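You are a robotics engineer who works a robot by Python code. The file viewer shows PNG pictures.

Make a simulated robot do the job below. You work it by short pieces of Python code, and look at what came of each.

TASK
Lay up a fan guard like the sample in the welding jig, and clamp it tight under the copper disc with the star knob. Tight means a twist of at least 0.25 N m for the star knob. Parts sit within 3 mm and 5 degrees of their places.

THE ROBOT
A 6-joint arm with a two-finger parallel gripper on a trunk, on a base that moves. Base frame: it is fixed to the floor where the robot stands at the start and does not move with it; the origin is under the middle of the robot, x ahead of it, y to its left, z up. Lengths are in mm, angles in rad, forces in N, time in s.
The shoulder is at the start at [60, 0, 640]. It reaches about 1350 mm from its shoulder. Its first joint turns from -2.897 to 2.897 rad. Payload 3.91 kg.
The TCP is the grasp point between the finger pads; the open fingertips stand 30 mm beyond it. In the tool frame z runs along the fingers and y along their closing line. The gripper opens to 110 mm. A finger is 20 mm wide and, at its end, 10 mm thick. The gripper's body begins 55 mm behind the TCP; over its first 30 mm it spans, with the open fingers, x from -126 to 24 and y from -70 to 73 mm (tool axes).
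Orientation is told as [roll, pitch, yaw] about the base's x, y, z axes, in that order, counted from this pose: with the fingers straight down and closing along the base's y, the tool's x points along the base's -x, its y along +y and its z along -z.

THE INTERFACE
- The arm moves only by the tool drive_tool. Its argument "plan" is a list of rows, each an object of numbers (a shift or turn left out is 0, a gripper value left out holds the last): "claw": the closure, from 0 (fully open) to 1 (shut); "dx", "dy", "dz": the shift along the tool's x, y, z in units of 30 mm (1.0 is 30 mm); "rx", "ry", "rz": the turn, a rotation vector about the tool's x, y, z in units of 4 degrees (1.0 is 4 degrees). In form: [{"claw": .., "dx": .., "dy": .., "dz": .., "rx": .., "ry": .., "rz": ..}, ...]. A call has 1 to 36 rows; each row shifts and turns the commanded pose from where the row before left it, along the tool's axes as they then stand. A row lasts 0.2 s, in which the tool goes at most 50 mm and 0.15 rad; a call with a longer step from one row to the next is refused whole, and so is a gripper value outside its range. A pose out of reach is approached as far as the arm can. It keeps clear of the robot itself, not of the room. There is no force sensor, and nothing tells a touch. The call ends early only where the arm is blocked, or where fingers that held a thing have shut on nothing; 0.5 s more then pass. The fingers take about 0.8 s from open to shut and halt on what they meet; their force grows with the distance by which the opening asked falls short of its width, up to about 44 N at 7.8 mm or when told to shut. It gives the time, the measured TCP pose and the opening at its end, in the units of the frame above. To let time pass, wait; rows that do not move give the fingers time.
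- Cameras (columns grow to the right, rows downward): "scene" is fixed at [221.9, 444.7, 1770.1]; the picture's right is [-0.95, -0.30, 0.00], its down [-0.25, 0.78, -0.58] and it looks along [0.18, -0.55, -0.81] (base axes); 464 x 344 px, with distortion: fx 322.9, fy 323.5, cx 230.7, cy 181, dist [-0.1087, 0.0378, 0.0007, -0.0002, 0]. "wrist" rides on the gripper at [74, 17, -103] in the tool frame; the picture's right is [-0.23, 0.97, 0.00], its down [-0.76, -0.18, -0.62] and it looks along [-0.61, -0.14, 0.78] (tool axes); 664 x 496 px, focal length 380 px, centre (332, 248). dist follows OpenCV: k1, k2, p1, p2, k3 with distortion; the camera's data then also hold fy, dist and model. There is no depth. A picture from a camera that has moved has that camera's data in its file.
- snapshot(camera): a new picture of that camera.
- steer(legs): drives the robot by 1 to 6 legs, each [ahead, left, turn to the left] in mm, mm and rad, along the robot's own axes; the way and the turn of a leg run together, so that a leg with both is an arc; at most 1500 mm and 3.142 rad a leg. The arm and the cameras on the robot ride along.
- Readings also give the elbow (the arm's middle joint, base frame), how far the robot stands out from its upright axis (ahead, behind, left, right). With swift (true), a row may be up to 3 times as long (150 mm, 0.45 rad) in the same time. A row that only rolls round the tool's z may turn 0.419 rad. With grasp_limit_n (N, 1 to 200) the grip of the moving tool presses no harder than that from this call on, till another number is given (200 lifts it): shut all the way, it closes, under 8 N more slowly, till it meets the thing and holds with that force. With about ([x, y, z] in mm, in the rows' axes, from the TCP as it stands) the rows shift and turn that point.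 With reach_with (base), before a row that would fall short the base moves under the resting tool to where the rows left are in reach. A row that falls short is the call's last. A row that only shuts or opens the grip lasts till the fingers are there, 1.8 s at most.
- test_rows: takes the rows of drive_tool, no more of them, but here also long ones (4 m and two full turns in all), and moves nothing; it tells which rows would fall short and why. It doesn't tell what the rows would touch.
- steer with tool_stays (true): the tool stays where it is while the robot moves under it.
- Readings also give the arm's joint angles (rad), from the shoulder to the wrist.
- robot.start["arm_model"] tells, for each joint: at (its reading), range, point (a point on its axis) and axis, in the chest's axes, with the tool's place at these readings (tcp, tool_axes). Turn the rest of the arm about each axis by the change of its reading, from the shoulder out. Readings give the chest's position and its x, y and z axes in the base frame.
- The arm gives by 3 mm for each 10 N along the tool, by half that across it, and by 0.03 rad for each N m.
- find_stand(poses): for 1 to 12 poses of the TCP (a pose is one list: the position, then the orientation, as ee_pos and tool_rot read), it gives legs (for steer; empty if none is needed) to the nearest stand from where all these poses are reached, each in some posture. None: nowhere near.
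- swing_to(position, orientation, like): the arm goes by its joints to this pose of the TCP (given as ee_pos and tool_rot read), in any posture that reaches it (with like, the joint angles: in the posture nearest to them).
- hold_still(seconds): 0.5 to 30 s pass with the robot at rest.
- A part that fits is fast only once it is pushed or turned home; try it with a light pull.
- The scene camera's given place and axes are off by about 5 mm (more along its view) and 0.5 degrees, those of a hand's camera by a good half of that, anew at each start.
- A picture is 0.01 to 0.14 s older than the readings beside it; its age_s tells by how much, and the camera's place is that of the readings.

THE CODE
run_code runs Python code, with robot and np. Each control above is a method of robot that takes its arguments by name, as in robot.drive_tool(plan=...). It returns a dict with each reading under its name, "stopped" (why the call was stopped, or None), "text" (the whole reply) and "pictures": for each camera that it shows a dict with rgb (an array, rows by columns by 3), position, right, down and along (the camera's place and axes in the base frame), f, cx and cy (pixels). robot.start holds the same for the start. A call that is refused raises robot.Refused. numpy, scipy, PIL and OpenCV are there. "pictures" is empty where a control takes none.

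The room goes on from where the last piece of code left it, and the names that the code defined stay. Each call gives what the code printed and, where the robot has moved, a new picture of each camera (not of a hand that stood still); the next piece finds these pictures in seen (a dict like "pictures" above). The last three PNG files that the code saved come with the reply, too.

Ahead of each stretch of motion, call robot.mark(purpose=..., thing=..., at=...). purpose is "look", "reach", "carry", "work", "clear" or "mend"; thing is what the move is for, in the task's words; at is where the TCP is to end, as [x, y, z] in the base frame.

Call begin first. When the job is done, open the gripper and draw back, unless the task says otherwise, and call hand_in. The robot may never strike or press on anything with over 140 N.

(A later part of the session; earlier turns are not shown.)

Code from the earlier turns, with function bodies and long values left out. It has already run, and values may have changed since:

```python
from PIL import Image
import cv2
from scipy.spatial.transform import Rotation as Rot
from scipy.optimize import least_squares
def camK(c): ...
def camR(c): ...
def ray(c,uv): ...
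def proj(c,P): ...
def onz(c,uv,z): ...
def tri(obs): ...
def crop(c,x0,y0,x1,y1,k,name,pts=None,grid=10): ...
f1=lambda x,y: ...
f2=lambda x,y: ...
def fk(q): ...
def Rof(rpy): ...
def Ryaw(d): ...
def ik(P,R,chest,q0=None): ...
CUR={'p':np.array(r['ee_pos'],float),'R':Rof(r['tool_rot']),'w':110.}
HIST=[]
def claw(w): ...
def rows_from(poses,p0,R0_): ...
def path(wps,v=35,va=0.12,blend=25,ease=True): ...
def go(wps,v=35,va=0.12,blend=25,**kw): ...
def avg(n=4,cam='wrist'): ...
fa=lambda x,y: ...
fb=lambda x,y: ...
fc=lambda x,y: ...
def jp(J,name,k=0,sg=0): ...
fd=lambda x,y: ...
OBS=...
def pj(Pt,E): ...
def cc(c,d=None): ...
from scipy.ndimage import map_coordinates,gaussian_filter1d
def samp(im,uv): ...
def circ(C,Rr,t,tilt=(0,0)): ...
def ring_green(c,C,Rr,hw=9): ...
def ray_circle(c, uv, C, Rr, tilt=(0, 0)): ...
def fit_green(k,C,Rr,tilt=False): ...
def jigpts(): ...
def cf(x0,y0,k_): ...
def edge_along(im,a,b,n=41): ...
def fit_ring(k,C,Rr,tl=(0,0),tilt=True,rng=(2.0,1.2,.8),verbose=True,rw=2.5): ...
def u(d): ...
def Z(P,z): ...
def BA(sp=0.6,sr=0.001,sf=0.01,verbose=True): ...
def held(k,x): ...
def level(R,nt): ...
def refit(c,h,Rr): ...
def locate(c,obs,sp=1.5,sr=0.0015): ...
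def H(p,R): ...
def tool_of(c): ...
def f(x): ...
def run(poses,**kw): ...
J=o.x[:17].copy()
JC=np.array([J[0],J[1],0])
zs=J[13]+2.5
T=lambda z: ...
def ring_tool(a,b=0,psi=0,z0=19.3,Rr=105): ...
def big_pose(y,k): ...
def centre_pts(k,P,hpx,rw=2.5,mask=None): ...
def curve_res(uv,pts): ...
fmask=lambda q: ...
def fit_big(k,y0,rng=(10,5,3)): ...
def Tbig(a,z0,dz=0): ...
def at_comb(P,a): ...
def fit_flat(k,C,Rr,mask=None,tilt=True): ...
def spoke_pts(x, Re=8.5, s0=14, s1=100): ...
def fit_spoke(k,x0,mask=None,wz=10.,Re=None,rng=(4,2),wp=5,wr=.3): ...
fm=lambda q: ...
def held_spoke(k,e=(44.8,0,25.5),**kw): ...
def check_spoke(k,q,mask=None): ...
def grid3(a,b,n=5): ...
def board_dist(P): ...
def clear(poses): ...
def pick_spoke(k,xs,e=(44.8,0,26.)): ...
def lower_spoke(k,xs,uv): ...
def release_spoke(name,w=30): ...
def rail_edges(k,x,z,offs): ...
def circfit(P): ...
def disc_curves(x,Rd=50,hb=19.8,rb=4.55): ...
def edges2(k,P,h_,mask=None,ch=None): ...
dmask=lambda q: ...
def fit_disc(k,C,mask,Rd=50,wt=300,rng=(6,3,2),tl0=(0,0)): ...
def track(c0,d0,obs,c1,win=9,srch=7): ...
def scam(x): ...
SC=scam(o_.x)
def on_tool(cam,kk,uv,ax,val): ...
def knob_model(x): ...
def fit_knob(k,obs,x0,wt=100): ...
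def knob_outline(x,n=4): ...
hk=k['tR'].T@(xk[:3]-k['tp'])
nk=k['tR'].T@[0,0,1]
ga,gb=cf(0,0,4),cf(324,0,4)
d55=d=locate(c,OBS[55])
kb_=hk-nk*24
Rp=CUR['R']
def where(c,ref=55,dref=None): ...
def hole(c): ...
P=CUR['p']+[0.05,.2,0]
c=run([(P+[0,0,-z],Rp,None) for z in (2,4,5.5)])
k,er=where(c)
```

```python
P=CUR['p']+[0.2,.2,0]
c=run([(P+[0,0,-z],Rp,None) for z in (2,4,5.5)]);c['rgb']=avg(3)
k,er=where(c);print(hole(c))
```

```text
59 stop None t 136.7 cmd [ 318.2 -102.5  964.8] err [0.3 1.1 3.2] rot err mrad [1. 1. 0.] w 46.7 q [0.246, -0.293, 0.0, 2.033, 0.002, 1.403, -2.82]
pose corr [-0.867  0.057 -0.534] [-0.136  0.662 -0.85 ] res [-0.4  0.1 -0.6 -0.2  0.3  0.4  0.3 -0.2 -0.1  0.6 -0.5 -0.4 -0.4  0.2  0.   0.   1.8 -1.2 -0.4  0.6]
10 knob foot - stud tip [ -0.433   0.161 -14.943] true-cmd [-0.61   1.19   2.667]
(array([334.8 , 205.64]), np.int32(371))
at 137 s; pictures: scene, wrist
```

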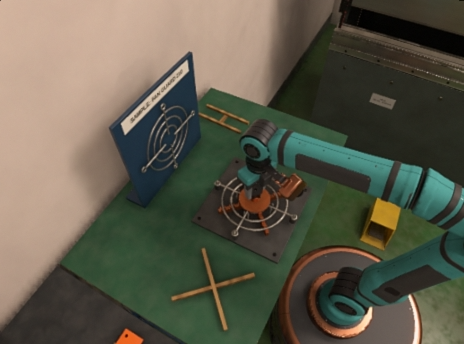

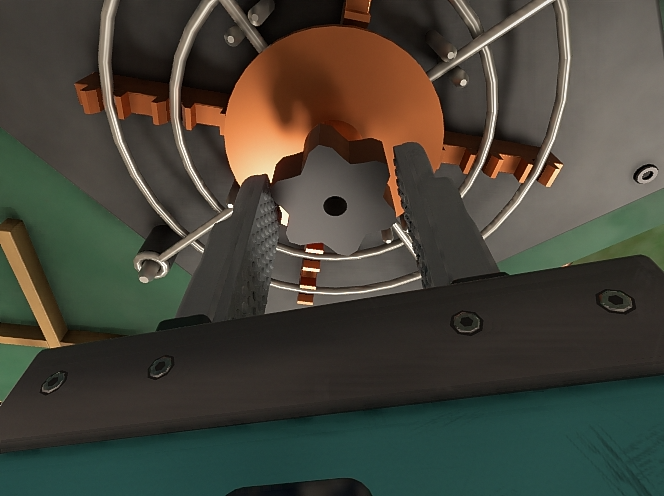

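```python
PSI=[147.4]
def roll(deg,step=21,about=None,pre=(),post=(),**kw):
    n=int(np.ceil(abs(deg)/step+1));w=np.ones(n);w[0]=w[-1]=.5;a=w/w.sum()*deg
    rows=list(pre)+[{'rz':float(-x/4)} for x in a]+list(post)
    if about is not None: kw['about']=[float(v) for v in about]
    x=robot.drive_tool(plan=rows,**kw)
    ab=np.zeros(3) if about is None else np.array(about,float)
    for row in rows:
        Q=CUR['p']+CUR['R']@(ab+30*np.array([row.get(k_,0) for k_ in('dx','dy','dz')]))
        CUR['R']=CUR['R']@Rot.from_rotvec([0,0,np.radians(4*row.get('rz',0))]).as_matrix();CUR['p']=Q-CUR['R']@ab
        if 'claw' in row: CUR['w']=110*(1-row['claw'])
    PSI[0]+=deg
    c=dict(robot.snapshot(camera='wrist')['pictures']['wrist']);c['rgb']=avg(3)
    c['cmd']=(CUR['p'].copy(),CUR['R'].copy());c['ee']=np.array(x['ee_pos']);c['rot']=np.array(x['tool_rot']);c['q']=x['joint angles'];c['w']=x['gripper_width']
    HIST.append(c);p,R=tool_of(c)
    print(len(HIST)-1,'stop',x['stopped'],'t',x['clock'],'psi',round(PSI[0],1),'cmd',CUR['p'].round(1),'err',(p-CUR['p']).round(1),'rot err mrad',(1000*Rot.from_matrix(R@CUR['R'].T).as_rotvec()).round(),'w',x['gripper_width'],'q',x['joint angles'],'joint yaw lag mrad',round(1000*(-c['q'][0]-c['q'][6]-np.radians(PSI[0])),1))
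    if x['stopped']: raise RuntimeError(x['text'])
    return c
def ringpose(c):
    k=cc(c);m=lambda q:(np.hypot(q[:,0]-334,q[:,1]-135)<122)|((q[:,0]>165)&(q[:,0]<510)&(q[:,1]>175))
    xs=[fit_flat(k,Z(JC,zs),Rr,mask=m,tilt=False)[:3] for Rr in (75,105)];o_=Z(JC,zs)-np.mean(xs,0)
    print('true tcp',(k['tp']+o_).round(2),'true-cmd',(k['tp']+o_-c['cmd'][0]).round(2));return cc(c,np.r_[o_,0,0,0])
ringpose(HIST[57]);ringpose(c)
robot.mark(purpose='work',thing='star knob',at=Z(JC,963).tolist())
c=roll(-327.4,about=[-1.1,.1,0],pre=[{'dz':1.2/30}])
k=ringpose(c);print(hole(c))
```

```text
ring 75 [316.7 -99.9 892.3] tilt [-0.  0.] 127 0.28
ring 105 [ 316.4 -100.5  892.3] tilt [-0.  0.] 103 0.31
true tcp [ 318.58 -102.45  977.7 ] true-cmd [0.66 0.49 1.93]
ring 75 [ 317.2 -100.1  892.4] tilt [-0.  0.] 122 0.25
ring 105 [ 317.  -100.7  892.4] tilt [ 0. -0.] 109 0.34
true tcp [ 318.24 -102.02  968.03] true-cmd [0.07 0.52 3.26]
60 stop None t 140.8 psi -180.0 cmd [ 318.3 -101.9  963.6] err [0.4 0.9 3.1] rot err mrad [1. 2. 1.] w 46.7 q [0.244, -0.293, 0.0, 2.035, 0.0, 1.4, 2.896] joint yaw lag mrad 1.6
ring 75 [ 317.3 -100.5  892.1] tilt [ 0. -0.] 115 0.23
ring 105 [ 317.2 -101.   892.1] tilt [ 0. -0.] 106 0.25
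true tcp [ 318.33 -101.36  967.04] true-cmd [0.05 0.57 3.47]
(array([334.7 , 205.63]), np.int32(368))
at 141 s; pictures: scene, wrist
```

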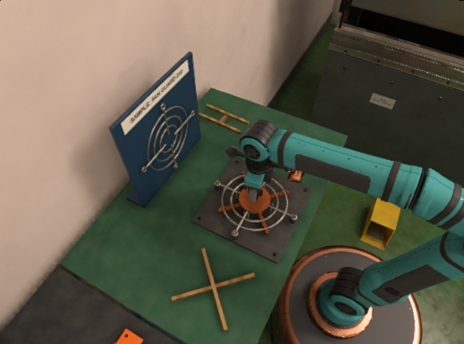

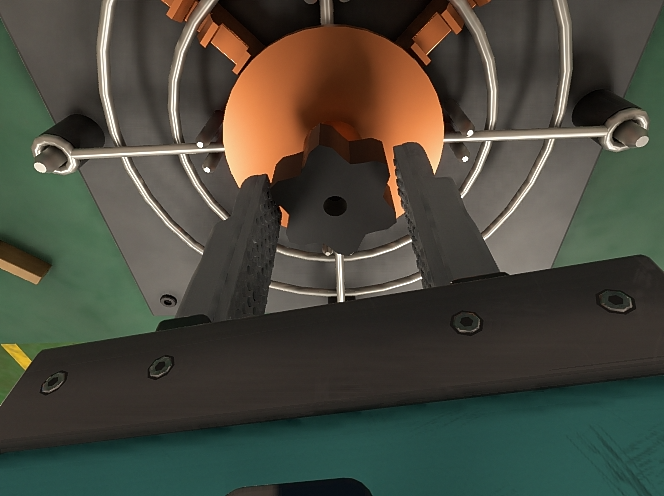

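```python
def knob_pose(k,x0):
    x=np.r_[x0,0,0]
    # coarse search of the lobes' angle, then edges
    im=cv2.GaussianBlur(np.sqrt(k['rgb'].astype(np.float32)+5),(0,0),.9);Gm=np.sqrt(cv2.Sobel(im,-1,1,0)**2+cv2.Sobel(im,-1,0,1)**2).sum(2)
    sc=[]
    for a in np.arange(0,60,1.):
        uv=proj(k,knob_outline(np.r_[x[:3],a,0,0]));sc.append(np.sqrt(map_coordinates(Gm,[uv[:,1],uv[:,0]],order=1)).mean())
    x[3]=np.argmax(sc)
    for h_ in (4,2.5,2):
        q=edges2(k,knob_outline(x),h_)
        o_=least_squares(lambda y:curve_res(proj(k,knob_outline(np.r_[y,0,0],12)),q),x[:4],loss='cauchy',f_scale=.4);x[:4]=o_.x
    psi=np.degrees(np.arctan2(-k['tR'][1,0],-k['tR'][0,0]))
    print('knob',x[:4].round(2),'angle to hand',round((x[3]-psi+30)%60-30,2),'in tool',(k['tR'].T@(x[:3]-k['tp'])).round(2),np.median(abs(o_.fun)).round(2));return x
xk=knob_pose(k,np.r_[k['tp']+k['tR']@hk,0])
AX=np.array([317.0,-101.8,0])
def rewind(deg,dz=0):
    sh=CUR['R'].T@(Z(AX,CUR['p'][2]+dz)-CUR['p'])/30
    return roll(deg,step=23.5,pre=[{'claw':claw(64)}]+([dict(dx=float(sh[0]),dy=float(sh[1]),dz=float(sh[2]))] if np.linalg.norm(sh)>.01 else []),post=[{},{'claw':1.0}])
c=rewind(330,1.0);k=ringpose(c);xk=knob_pose(k,xk[:4])
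assert 44<c['w']<49
c=roll(-330,pre=[{'dz':1.1/30}]);k=ringpose(c);xk=knob_pose(k,xk[:4]-[0,0,1.1,0])
```

```text
knob [ 317.56 -101.36  952.95    0.19] angle to hand 0.14 in tool [-0.74  0.02 14.1 ] 0.32
61 stop None t 146.2 psi 150.0 cmd [ 317.  -101.8  964.6] err [0.9 0.4 1. ] rot err mrad [ 7. -2. -0.] w 46.7 q [0.25, -0.297, 0.0, 2.039, 0.007, 1.396, -2.869] joint yaw lag mrad 1.0
ring 75 [ 317.2 -100.3  892.1] tilt [-0.  0.] 120 0.26
ring 105 [ 316.9 -100.8  892.2] tilt [ 0. -0.] 108 0.3
true tcp [ 317.73 -101.88  965.89] true-cmd [ 0.73 -0.08  1.31]
knob [ 317.87 -101.94  953.25    0.35] angle to hand -29.64 in tool [ 0.17  0.07 12.63] 0.38
62 stop None t 150.3 psi -180.0 cmd [ 317.  -101.8  963.5] err [1.  0.6 1.8] rot err mrad [ 4. -0. -3.] w 46.7 q [0.248, -0.295, 0.0, 2.04, 0.005, 1.395, 2.896] joint yaw lag mrad -2.4
ring 75 [ 317.3 -100.5  892.9] tilt [-0.  0.] 114 0.24
ring 105 [ 317.1 -101.1  892.8] tilt [-0.  0.] 111 0.27
true tcp [ 317.7  -101.38  964.86] true-cmd [0.7  0.42 1.39]
knob [ 317.51 -101.36  951.55   30.11] angle to hand -29.7 in tool [-0.2   0.03 13.31] 0.32
at 150 s; pictures: scene, wrist
```

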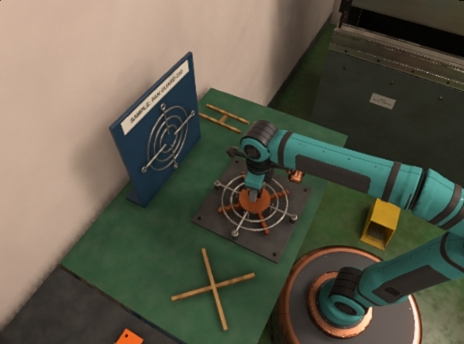

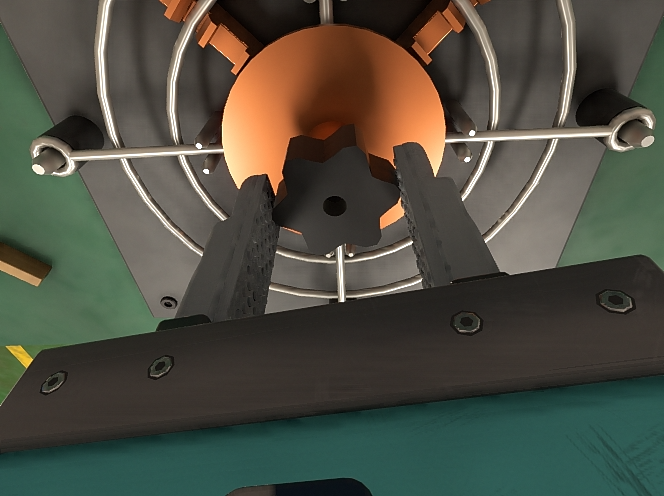

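```python
AX=np.array([316.6,-101.5,0])
c=rewind(330,0);k=ringpose(c);xk=knob_pose(k,xk[:4])
assert 44<c['w']<49
c=roll(-330,pre=[{'dz':1.1/30}]);k=ringpose(c);xk=knob_pose(k,xk[:4]-[0,0,1.1,0])
```

```text
63 stop None t 155.6 psi 150.0 cmd [ 316.6 -101.5  963.5] err [1.1 1.2 2. ] rot err mrad [-1. -3.  2.] w 46.7 q [0.246, -0.298, 0.0, 2.042, 0.0, 1.393, -2.866] joint yaw lag mrad 2.0
ring 75 [317.9 -99.9 893.1] tilt [-0.  0.] 117 0.12
ring 105 [ 317.6 -100.5  893.1] tilt [0. 0.] 109 0.36
true tcp [ 316.88 -101.14  964.83] true-cmd [0.28 0.36 1.36]
knob [ 317.89 -101.84  952.19   30.19] angle to hand 0.07 in tool [ 1.19  0.12 12.64] 0.28
64 stop None t 159.7 psi -180.0 cmd [ 316.6 -101.5  962.4] err [-0.1  0.6  1.4] rot err mrad [ 0. -4.  0.] w 46.7 q [0.246, -0.298, 0.0, 2.046, 0.002, 1.391, 2.896] joint yaw lag mrad -0.4
ring 75 [ 317.  -100.4  892.4] tilt [-0.  0.] 116 0.25
ring 105 [ 316.8 -101.   892.4] tilt [-0.  0.] 108 0.28
true tcp [ 316.51 -101.21  963.86] true-cmd [-0.09  0.29  1.48]
knob [ 317.5  -101.29  950.74    0.12] angle to hand 0.11 in tool [ 0.94  0.07 13.12] 0.31
at 160 s; pictures: scene, wrist
```

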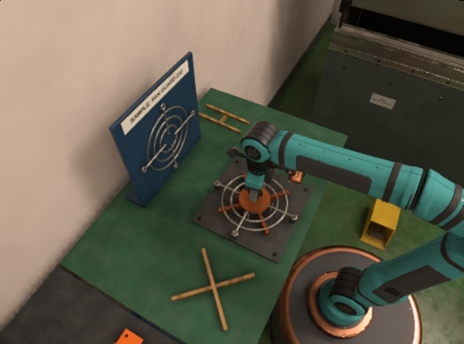

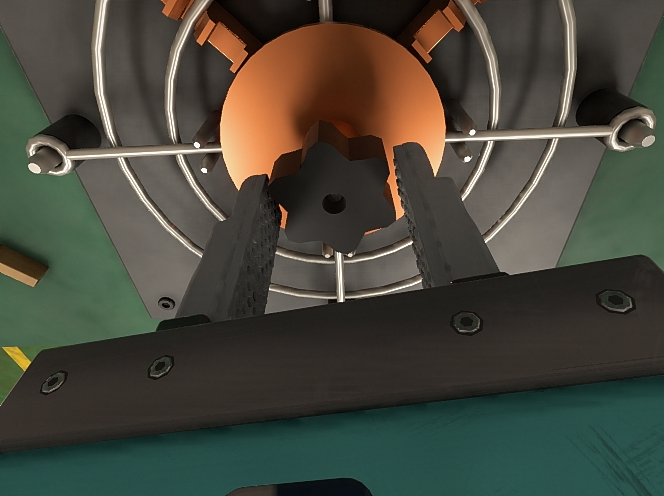

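```python
AX=np.array([317.15,-101.75,0])
c=rewind(330,0);k=ringpose(c);xk=knob_pose(k,xk[:4])
assert 44<c['w']<49
def rel(k,x): return (x[3]-np.degrees(np.arctan2(-k['tR'][1,0],-k['tR'][0,0])))%60
def lag(c): return 1000*(-c['q'][0]-c['q'][6]-np.radians(PSI[0]))
r0=rel(k,xk)
for i in range(5):
    c=roll(-66,step=17,pre=[{'dz':.5/30}] if i in(0,3) else []);k=ringpose(c);xk=knob_pose(k,xk[:4]-[0,0,.2,0])
    slip=(rel(k,xk)-r0+30)%60-30;print('slip',slip)
    if abs(slip)>1.5 or lag(c)>9: break
```

```text
65 stop None t 165.0 psi 150.0 cmd [ 317.2 -101.8  962.4] err [1.  0.2 1.7] rot err mrad [3. 4. 1.] w 46.7 q [0.246, -0.295, 0.0, 2.04, 0.002, 1.398, -2.866] joint yaw lag mrad 2.0
ring 75 [ 317.5 -100.7  892.7] tilt [-0.  0.] 119 0.26
ring 105 [ 317.2 -101.3  892.7] tilt [ 0. -0.] 110 0.32
true tcp [ 317.76 -101.59  963.86] true-cmd [0.61 0.16 1.49]
knob [ 317.99 -101.89  950.95   -0.12] angle to hand 29.84 in tool [ 0.4   0.15 12.91] 0.42
66 stop None t 166.7 psi 84.0 cmd [ 317.2 -101.8  961.9] err [0.2 0.4 1.5] rot err mrad [ 4. -2. -1.] w 46.7 q [0.25, -0.297, 0.0, 2.042, 0.005, 1.395, -1.716] joint yaw lag mrad -0.1
ring 75 [ 317.2 -100.3  892.1] tilt [-0. -0.] 118 0.13
ring 105 [ 317.  -100.7  892.2] tilt [-0. -0.] 109 0.27
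true tcp [ 317.04 -101.84  963.7 ] true-cmd [-0.11 -0.09  1.83]
knob [ 316.99 -101.87  950.35   53.96] angle to hand -29.99 in tool [ 0.09  0.07 13.35] 0.31
slip 0.16863171109680763
67 stop None t 168.2 psi 18.0 cmd [ 317.2 -101.8  961.9] err [-0.4 -0.2  1.9] rot err mrad [-0. -4.  1.] w 46.7 q [0.246, -0.298, 0.0, 2.046, 0.002, 1.391, -0.562] joint yaw lag mrad 1.8
ring 75 [ 317.  -101.3  893.1] tilt [ 0. -0.] 118 0.18
ring 105 [ 317.  -101.9  893. ] tilt [0. 0.] 105 0.29
true tcp [ 316.64 -101.34  963.2 ] true-cmd [-0.51  0.41  1.33]
knob [ 316.67 -101.24  949.71   47.88] angle to hand 29.84 in tool [-0.01  0.1  13.49] 0.38
slip -0.0064084050530510694
68 stop None t 169.7 psi -48.0 cmd [ 317.2 -101.8  961.9] err [-0.5  0.5  1.2] rot err mrad [-2. -0.  4.] w 46.7 q [0.244, -0.298, 0.0, 2.046, 0.0, 1.391, 0.59] joint yaw lag mrad 3.8
ring 75 [ 316.6 -101.   892.1] tilt [-0.  0.] 121 0.13
ring 105 [ 316.4 -101.6  892.3] tilt [ 0. -0.] 113 0.29
true tcp [ 317.03 -100.97  963.3 ] true-cmd [-0.12  0.78  1.43]
knob [ 317.08 -100.88  949.92   42.15] angle to hand 29.93 in tool [ 0.06  0.13 13.39] 0.39
slip 0.08944141844156661
69 stop None t 171.4 psi -114.0 cmd [ 317.2 -101.8  961.4] err [-0.   1.1  1.9] rot err mrad [-2.  2. -2.] w 46.7 q [0.243, -0.297, 0.0, 2.044, -0.002, 1.393, 1.749] joint yaw lag mrad -2.3
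ring 75 [ 316.8 -100.3  892.7] tilt [-0. -0.] 116 0.15
ring 105 [ 316.5 -101.   892.7] tilt [0. 0.] 109 0.27
true tcp [ 317.38 -100.96  963.05] true-cmd [0.23 0.79 1.68]
knob [ 317.58 -100.83  949.83   35.56] angle to hand 29.69 in tool [ 0.23  0.15 13.22] 0.38
slip -0.15764236322709735
70 stop None t 172.8 psi -180.0 cmd [ 317.2 -101.8  961.4] err [0.6 1.1 0.7] rot err mrad [-1.  1. -0.] w 46.7 q [0.244, -0.295, 0.0, 2.044, 0.0, 1.393, 2.896] joint yaw lag mrad 1.6
ring 75 [ 317.2 -100.2  891.5] tilt [-0. -0.] 113 0.22
ring 105 [ 317.2 -100.8  891.5] tilt [-0. -0.] 110 0.26
true tcp [ 317.44 -101.18  962.95] true-cmd [0.29 0.57 1.58]
knob [ 317.39 -101.27  949.3    29.91] angle to hand 29.91 in tool [-0.03  0.08 13.66] 0.38
slip 0.06990835525951411
at 173 s; pictures: scene, wrist
```

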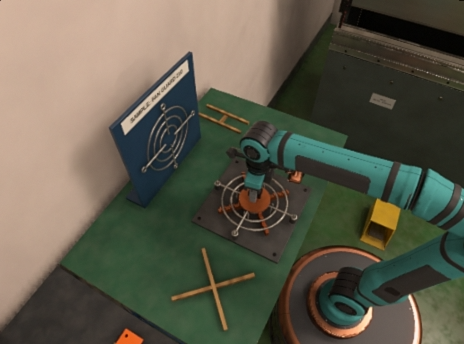

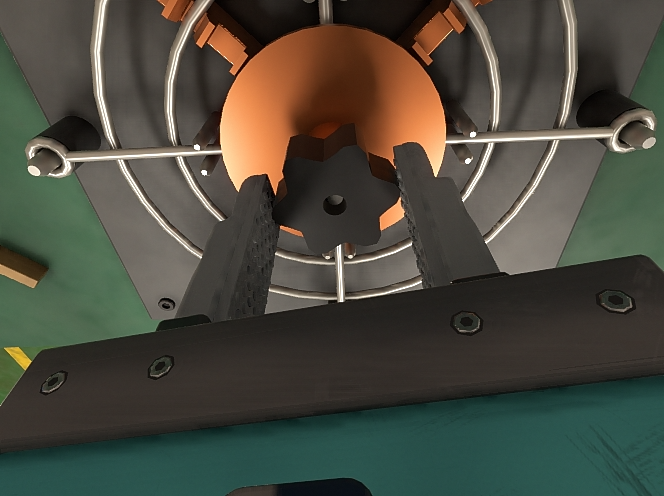

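```python
c=rewind(330,0);k=ringpose(c);xk=knob_pose(k,xk[:4])
assert 44<c['w']<49
r0=rel(k,xk)
for i in range(4):
    c=roll(-82.5,step=17,pre=[{'dz':.5/30}] if i in(0,2) else []);k=ringpose(c);xk=knob_pose(k,xk[:4]-[0,0,.2,0])
    slip=(rel(k,xk)-r0+30)%60-30;print('slip',slip)
    if abs(slip)>1.5 or lag(c)>9: break
ims=[np.clip(255*(HIST[i]['rgb'][180:230,310:360]/255.)**.5,0,255).astype(np.uint8) for i in (60,62,64,70,len(HIST)-1)]
Image.fromarray(cv2.resize(np.hstack(ims),None,fx=5,fy=5,interpolation=cv2.INTER_CUBIC)).save('a.png')
```

```text
71 stop None t 177.9 psi 150.0 cmd [ 317.2 -101.8  961.4] err [0.8 0.6 0.9] rot err mrad [ 3. -2.  2.] w 46.7 q [0.248, -0.297, 0.0, 2.044, 0.003, 1.389, -2.868] joint yaw lag mrad 2.0
ring 75 [ 317.2 -100.1  892. ] tilt [-0.  0.] 117 0.25
ring 105 [ 317.  -100.7  891.9] tilt [ 0. -0.] 110 0.31
true tcp [ 317.75 -101.76  962.78] true-cmd [ 0.6  -0.01  1.41]
knob [ 317.9  -101.9   949.82   30.1 ] angle to hand -0.0 in tool [ 0.19  0.09 12.96] 0.31
72 stop None t 179.8 psi 67.5 cmd [ 317.2 -101.8  960.9] err [-0.6 -0.1  2.4] rot err mrad [-2. -3.  0.] w 46.7 q [0.244, -0.297, 0.0, 2.046, -0.002, 1.389, -1.424] joint yaw lag mrad 1.9
ring 75 [ 316.7 -100.8  893.1] tilt [ 0. -0.] 118 0.14
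ring 105 [ 316.5 -101.2  893.2] tilt [-0. -0.] 110 0.24
true tcp [ 316.9  -101.86  962.57] true-cmd [-0.25 -0.11  1.7 ]
knob [ 317.41 -102.91  950.7     4.11] angle to hand -3.41 in tool [ 0.76 -0.82 11.87] 0.4
slip -3.405207425978645
at 180 s; pictures: scene, wrist, a.png
```

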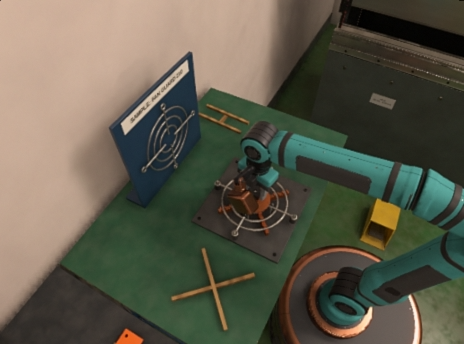

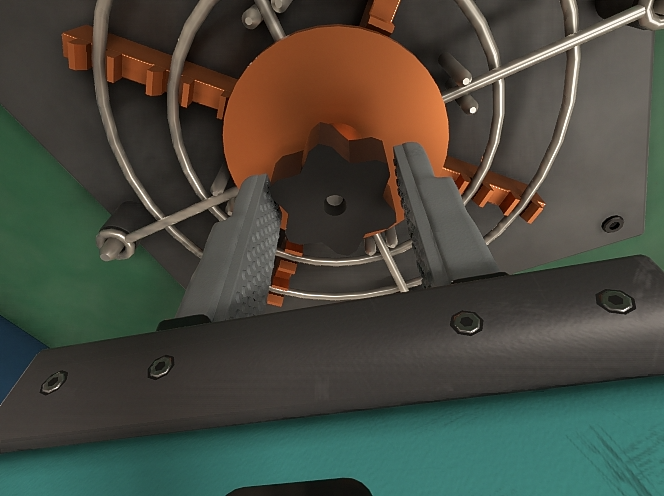

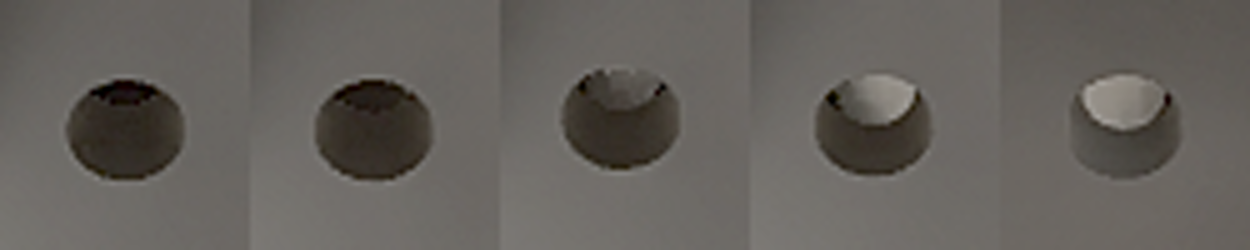

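```python
def cmp(ids,name='a.png'):
    ims=[np.clip(255*(HIST[i]['rgb'][110:270,260:410]/255.)**.55,0,255).astype(np.uint8) for i in ids]
    Image.fromarray(cv2.resize(np.hstack(ims),None,fx=4,fy=4,interpolation=cv2.INTER_CUBIC)).save(name)
cmp([71,72])
```

```text
at 180 s; pictures: a.png
```

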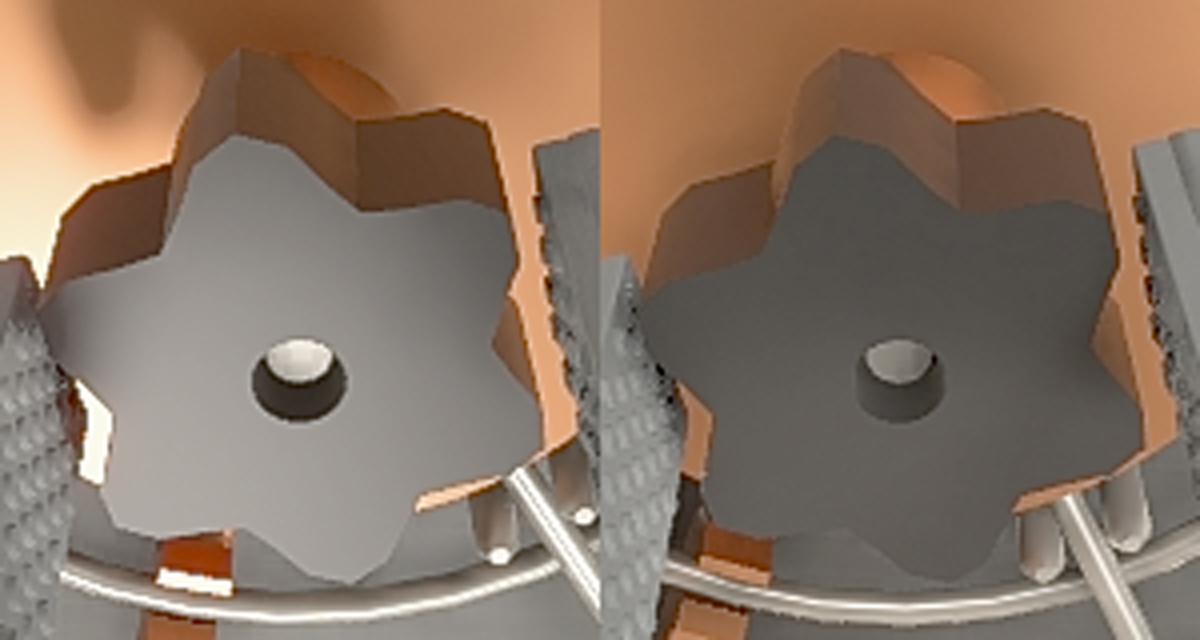

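```python
hk2=np.array([0.05,0.1,13.3])
def knob_angle(c,h=None):
    k=cc(c);C=k['tp']+k['tR']@(hk2 if h is None else h);psi=np.degrees(np.arctan2(-k['tR'][1,0],-k['tR'][0,0]))
    im=cv2.GaussianBlur(np.sqrt(k['rgb'].astype(np.float32)+5),(0,0),.9);Gm=np.sqrt(cv2.Sobel(im,-1,1,0)**2+cv2.Sobel(im,-1,0,1)**2).sum(2)
    A=np.arange(0,60,.25);sc=[]
    for a in A:
        uv=proj(k,knob_outline(np.r_[C,psi+a,0,0]));sc.append(np.sqrt(map_coordinates(Gm,[uv[:,1],uv[:,0]],order=1)).mean())
    return A[np.argmax(sc)]
r0=knob_angle(HIST[71]);print(r0,knob_angle(HIST[72]))
for i in range(3):
    c=roll(-82.5,step=17,pre=[{'dz':.5/30}] if i==1 else []);k=ringpose(c)
    slip=(knob_angle(c)-r0+30)%60-30;print('slip',slip)
    if abs(slip)>2 or lag(c)>9: break
cmp([72,len(HIST)-1])
```

```text
0.25 0.25
73 stop None t 181.5 psi -15.0 cmd [ 317.2 -101.8  960.9] err [-0.1  1.   1.5] rot err mrad [-3.  3.  4.] w 46.7 q [0.243, -0.295, 0.0, 2.046, -0.003, 1.393, 0.014] joint yaw lag mrad 4.8
ring 75 [ 317.3 -100.3  892.7] tilt [-0.  0.] 118 0.26
ring 105 [ 317.3 -101.   892.7] tilt [-0.  0.] 110 0.28
true tcp [ 316.64 -101.09  962.13] true-cmd [-0.51  0.66  1.25]
slip 0.0
74 stop None t 183.4 psi -97.5 cmd [ 317.2 -101.8  960.4] err [0.2 0.4 2.3] rot err mrad [-0.  4. 20.] w 46.6 q [0.243, -0.295, 0.0, 2.046, -0.003, 1.393, 1.438] joint yaw lag mrad 20.7
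ring 75 [ 317.1 -100.2  892.9] tilt [-0. -0.] 107 0.24
ring 105 [ 316.8 -100.7  893. ] tilt [-0. -0.] 109 0.29
true tcp [ 317.29 -101.84  962.13] true-cmd [ 0.14 -0.09  1.76]
slip 7.25
at 183 s; pictures: scene, wrist, a.png
```

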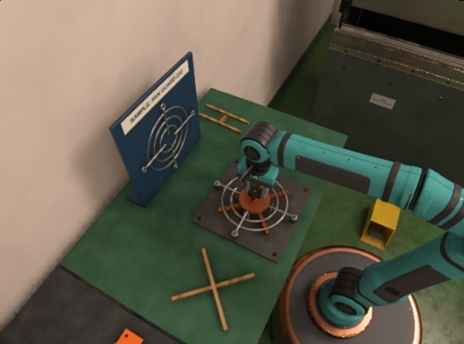

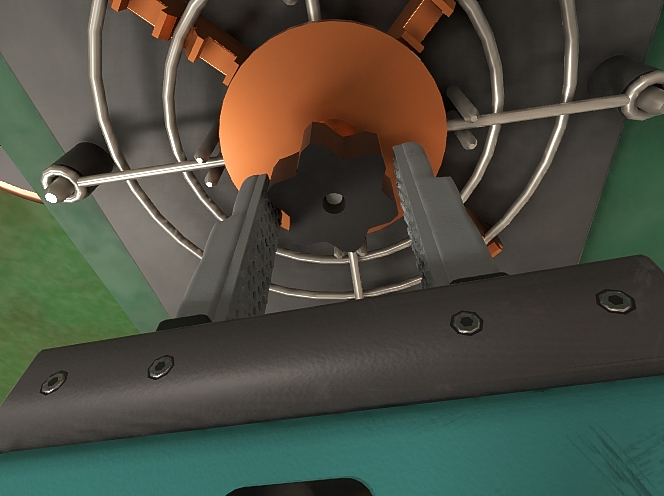

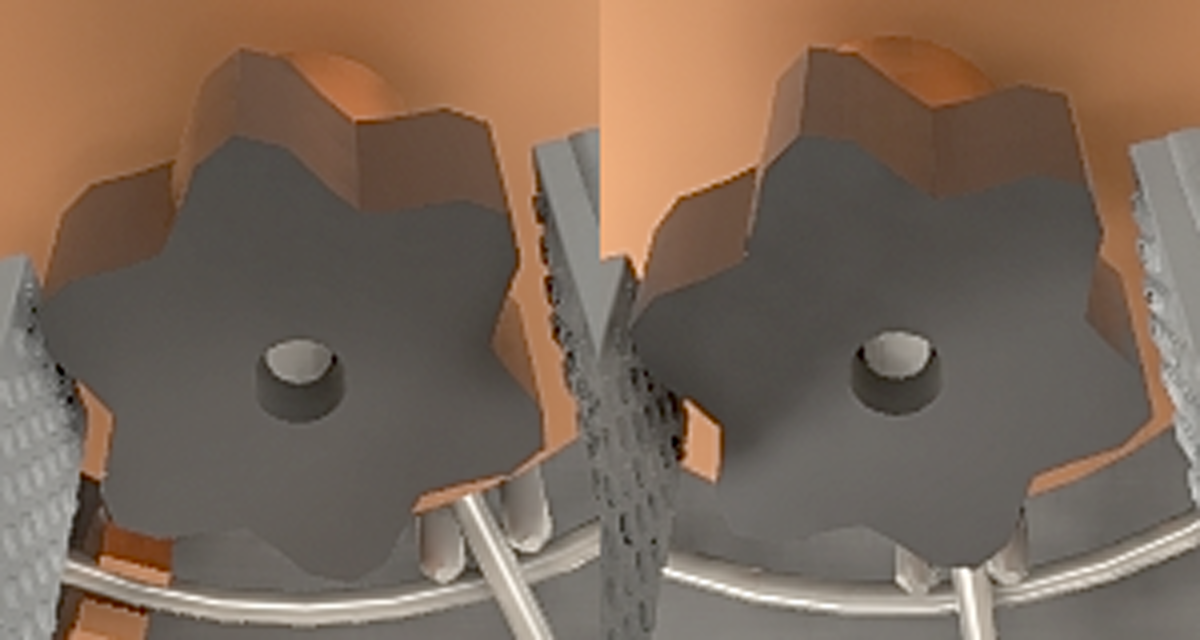

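```python
x74=knob_pose(k,np.r_[k['tp']+k['tR']@[.8,0,13.3],0])
G=np.array([295,-5,1090.])
robot.mark(purpose='clear',thing='star knob',at=G.tolist())
p0=CUR['p'].copy();R_=CUR['R'];CUR['w']=72
c=run([(p0,R_,72)]+path([(Z(p0,1020),None,100),(G,None,110)],v=28,blend=15));c['rgb']=avg(4);k=cc(c)
fm2=lambda q:((q[:,0]<215)&(q[:,1]>185))|((q[:,0]>476)&(q[:,1]>118))
dc=proj(k,Z(JC,905))
for Rr in (75,105): fit_flat(k,Z(JC,zs),Rr,mask=fm2)
for q_ in range(4):
    try: check_spoke(k,q_,mask=lambda q:fm2(q)|(np.hypot(q[:,0]-dc[0],q[:,1]-dc[1])<62));print('   place',jp(J,'post',q_)[:2],J[2]+90*q_-180)
    except Exception as e: print(e)
knob_pose(k,np.r_[Z(JC,949),0])
crop(k,200,0,560,310,4,'a.png',grid=0)
Sn=dict(SC);Sn['rgb']=avg(4,'scene');crop(Sn,100,50,350,340,4,'b.png',grid=0)
```

```text
knob [ 317.32 -101.09  948.72   30.11] angle to hand 6.48 in tool [ 0.76  0.01 13.41] 0.42
75 stop None t 186.0 cmd [ 295.   -5. 1090.] err [0.1 0.3 1.4] rot err mrad [1. 2. 1.] w 109.4 q [0.012, -0.347, 0.0, 1.848, 0.002, 1.642, 1.688]
ring 75 [ 316.6 -100.7  893.7] tilt [-0.25  0.05] 307 0.11
ring 105 [ 316.2 -101.5  893.1] tilt [-0.48 -0.13] 286 0.12
spoke [ 449.9  -124.01  897.45 -189.62   -0.      0.      7.78] 0 13 0.15 eye in tool [-98.46 169.43 193.46]
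   place [ 449.497 -124.774] -190.15914110651144
spoke [340.96  31.83 897.45 -99.78  -0.     0.     7.78] 0 71 0.18 eye in tool [ 41.95  41.21 193.88]
   place [340.645  31.605] -100.15914110651146
spoke [183.21 -77.62 897.77 -10.11  -0.    -3.72   7.78] 71 67 0.22 eye in tool [ -87.02 -101.03  193.78]
   place [184.267 -77.247] -10.159141106511441
spoke [ 293.29 -234.42  897.47   79.65   -0.     -0.34    7.78] 28 48 0.1 eye in tool [-228.24   28.44  193.65]
   place [ 293.118 -233.625] 79.84085889348853
knob [ 317.04 -100.06  950.38   29.98] angle to hand 7.43 in tool [-91.88  34.45 140.85] 0.23
at 186 s; pictures: scene, wrist, a.png, b.png
```

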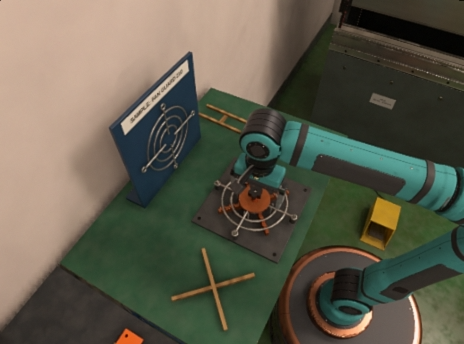

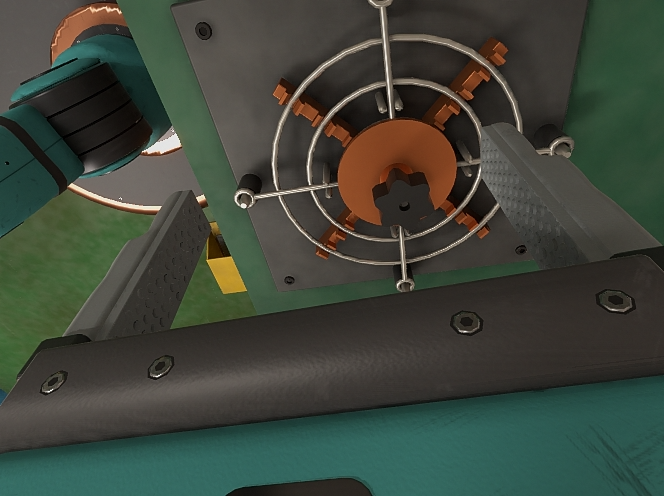

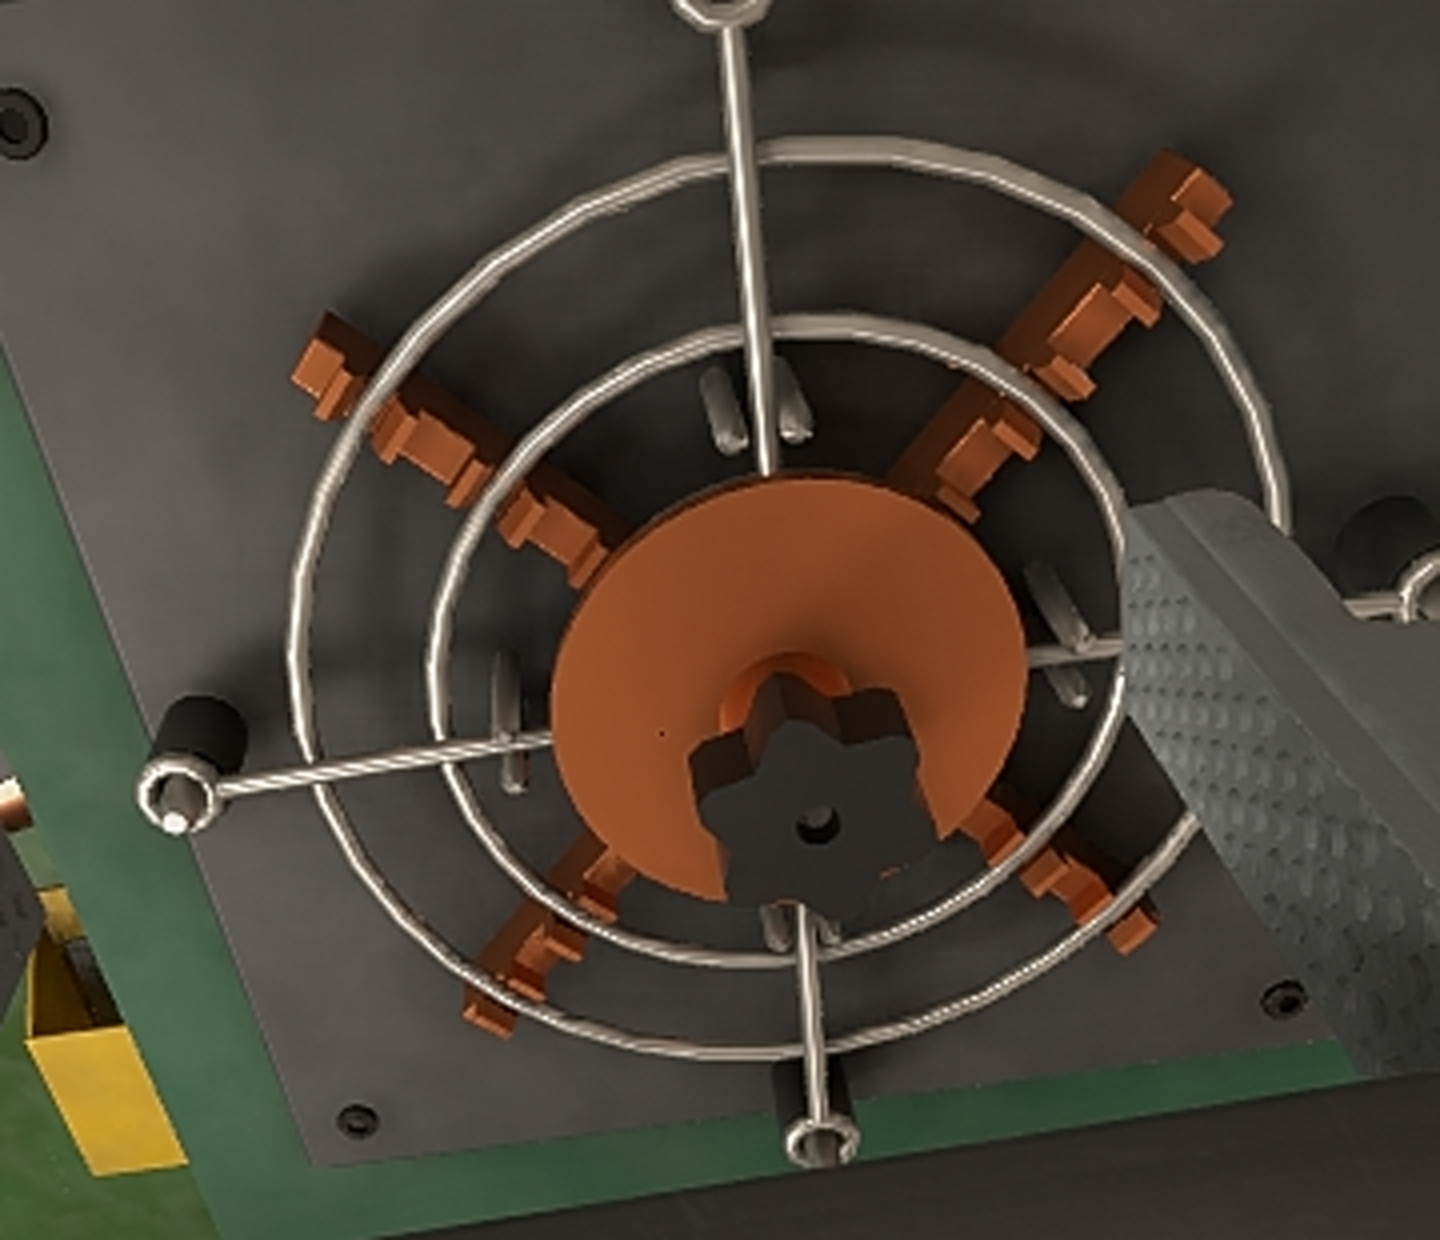

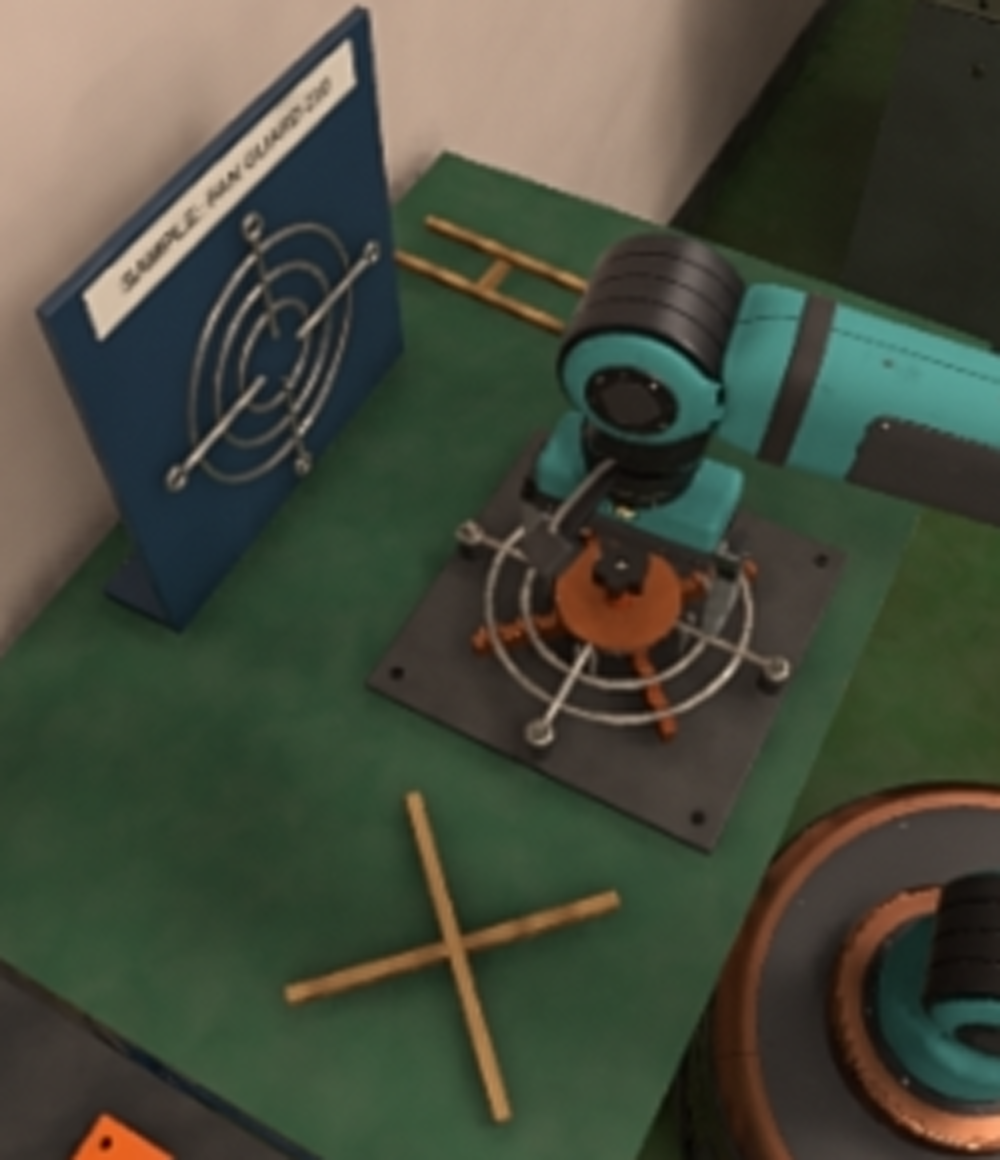

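Request:
hand_in()

```text
Handed in.
```

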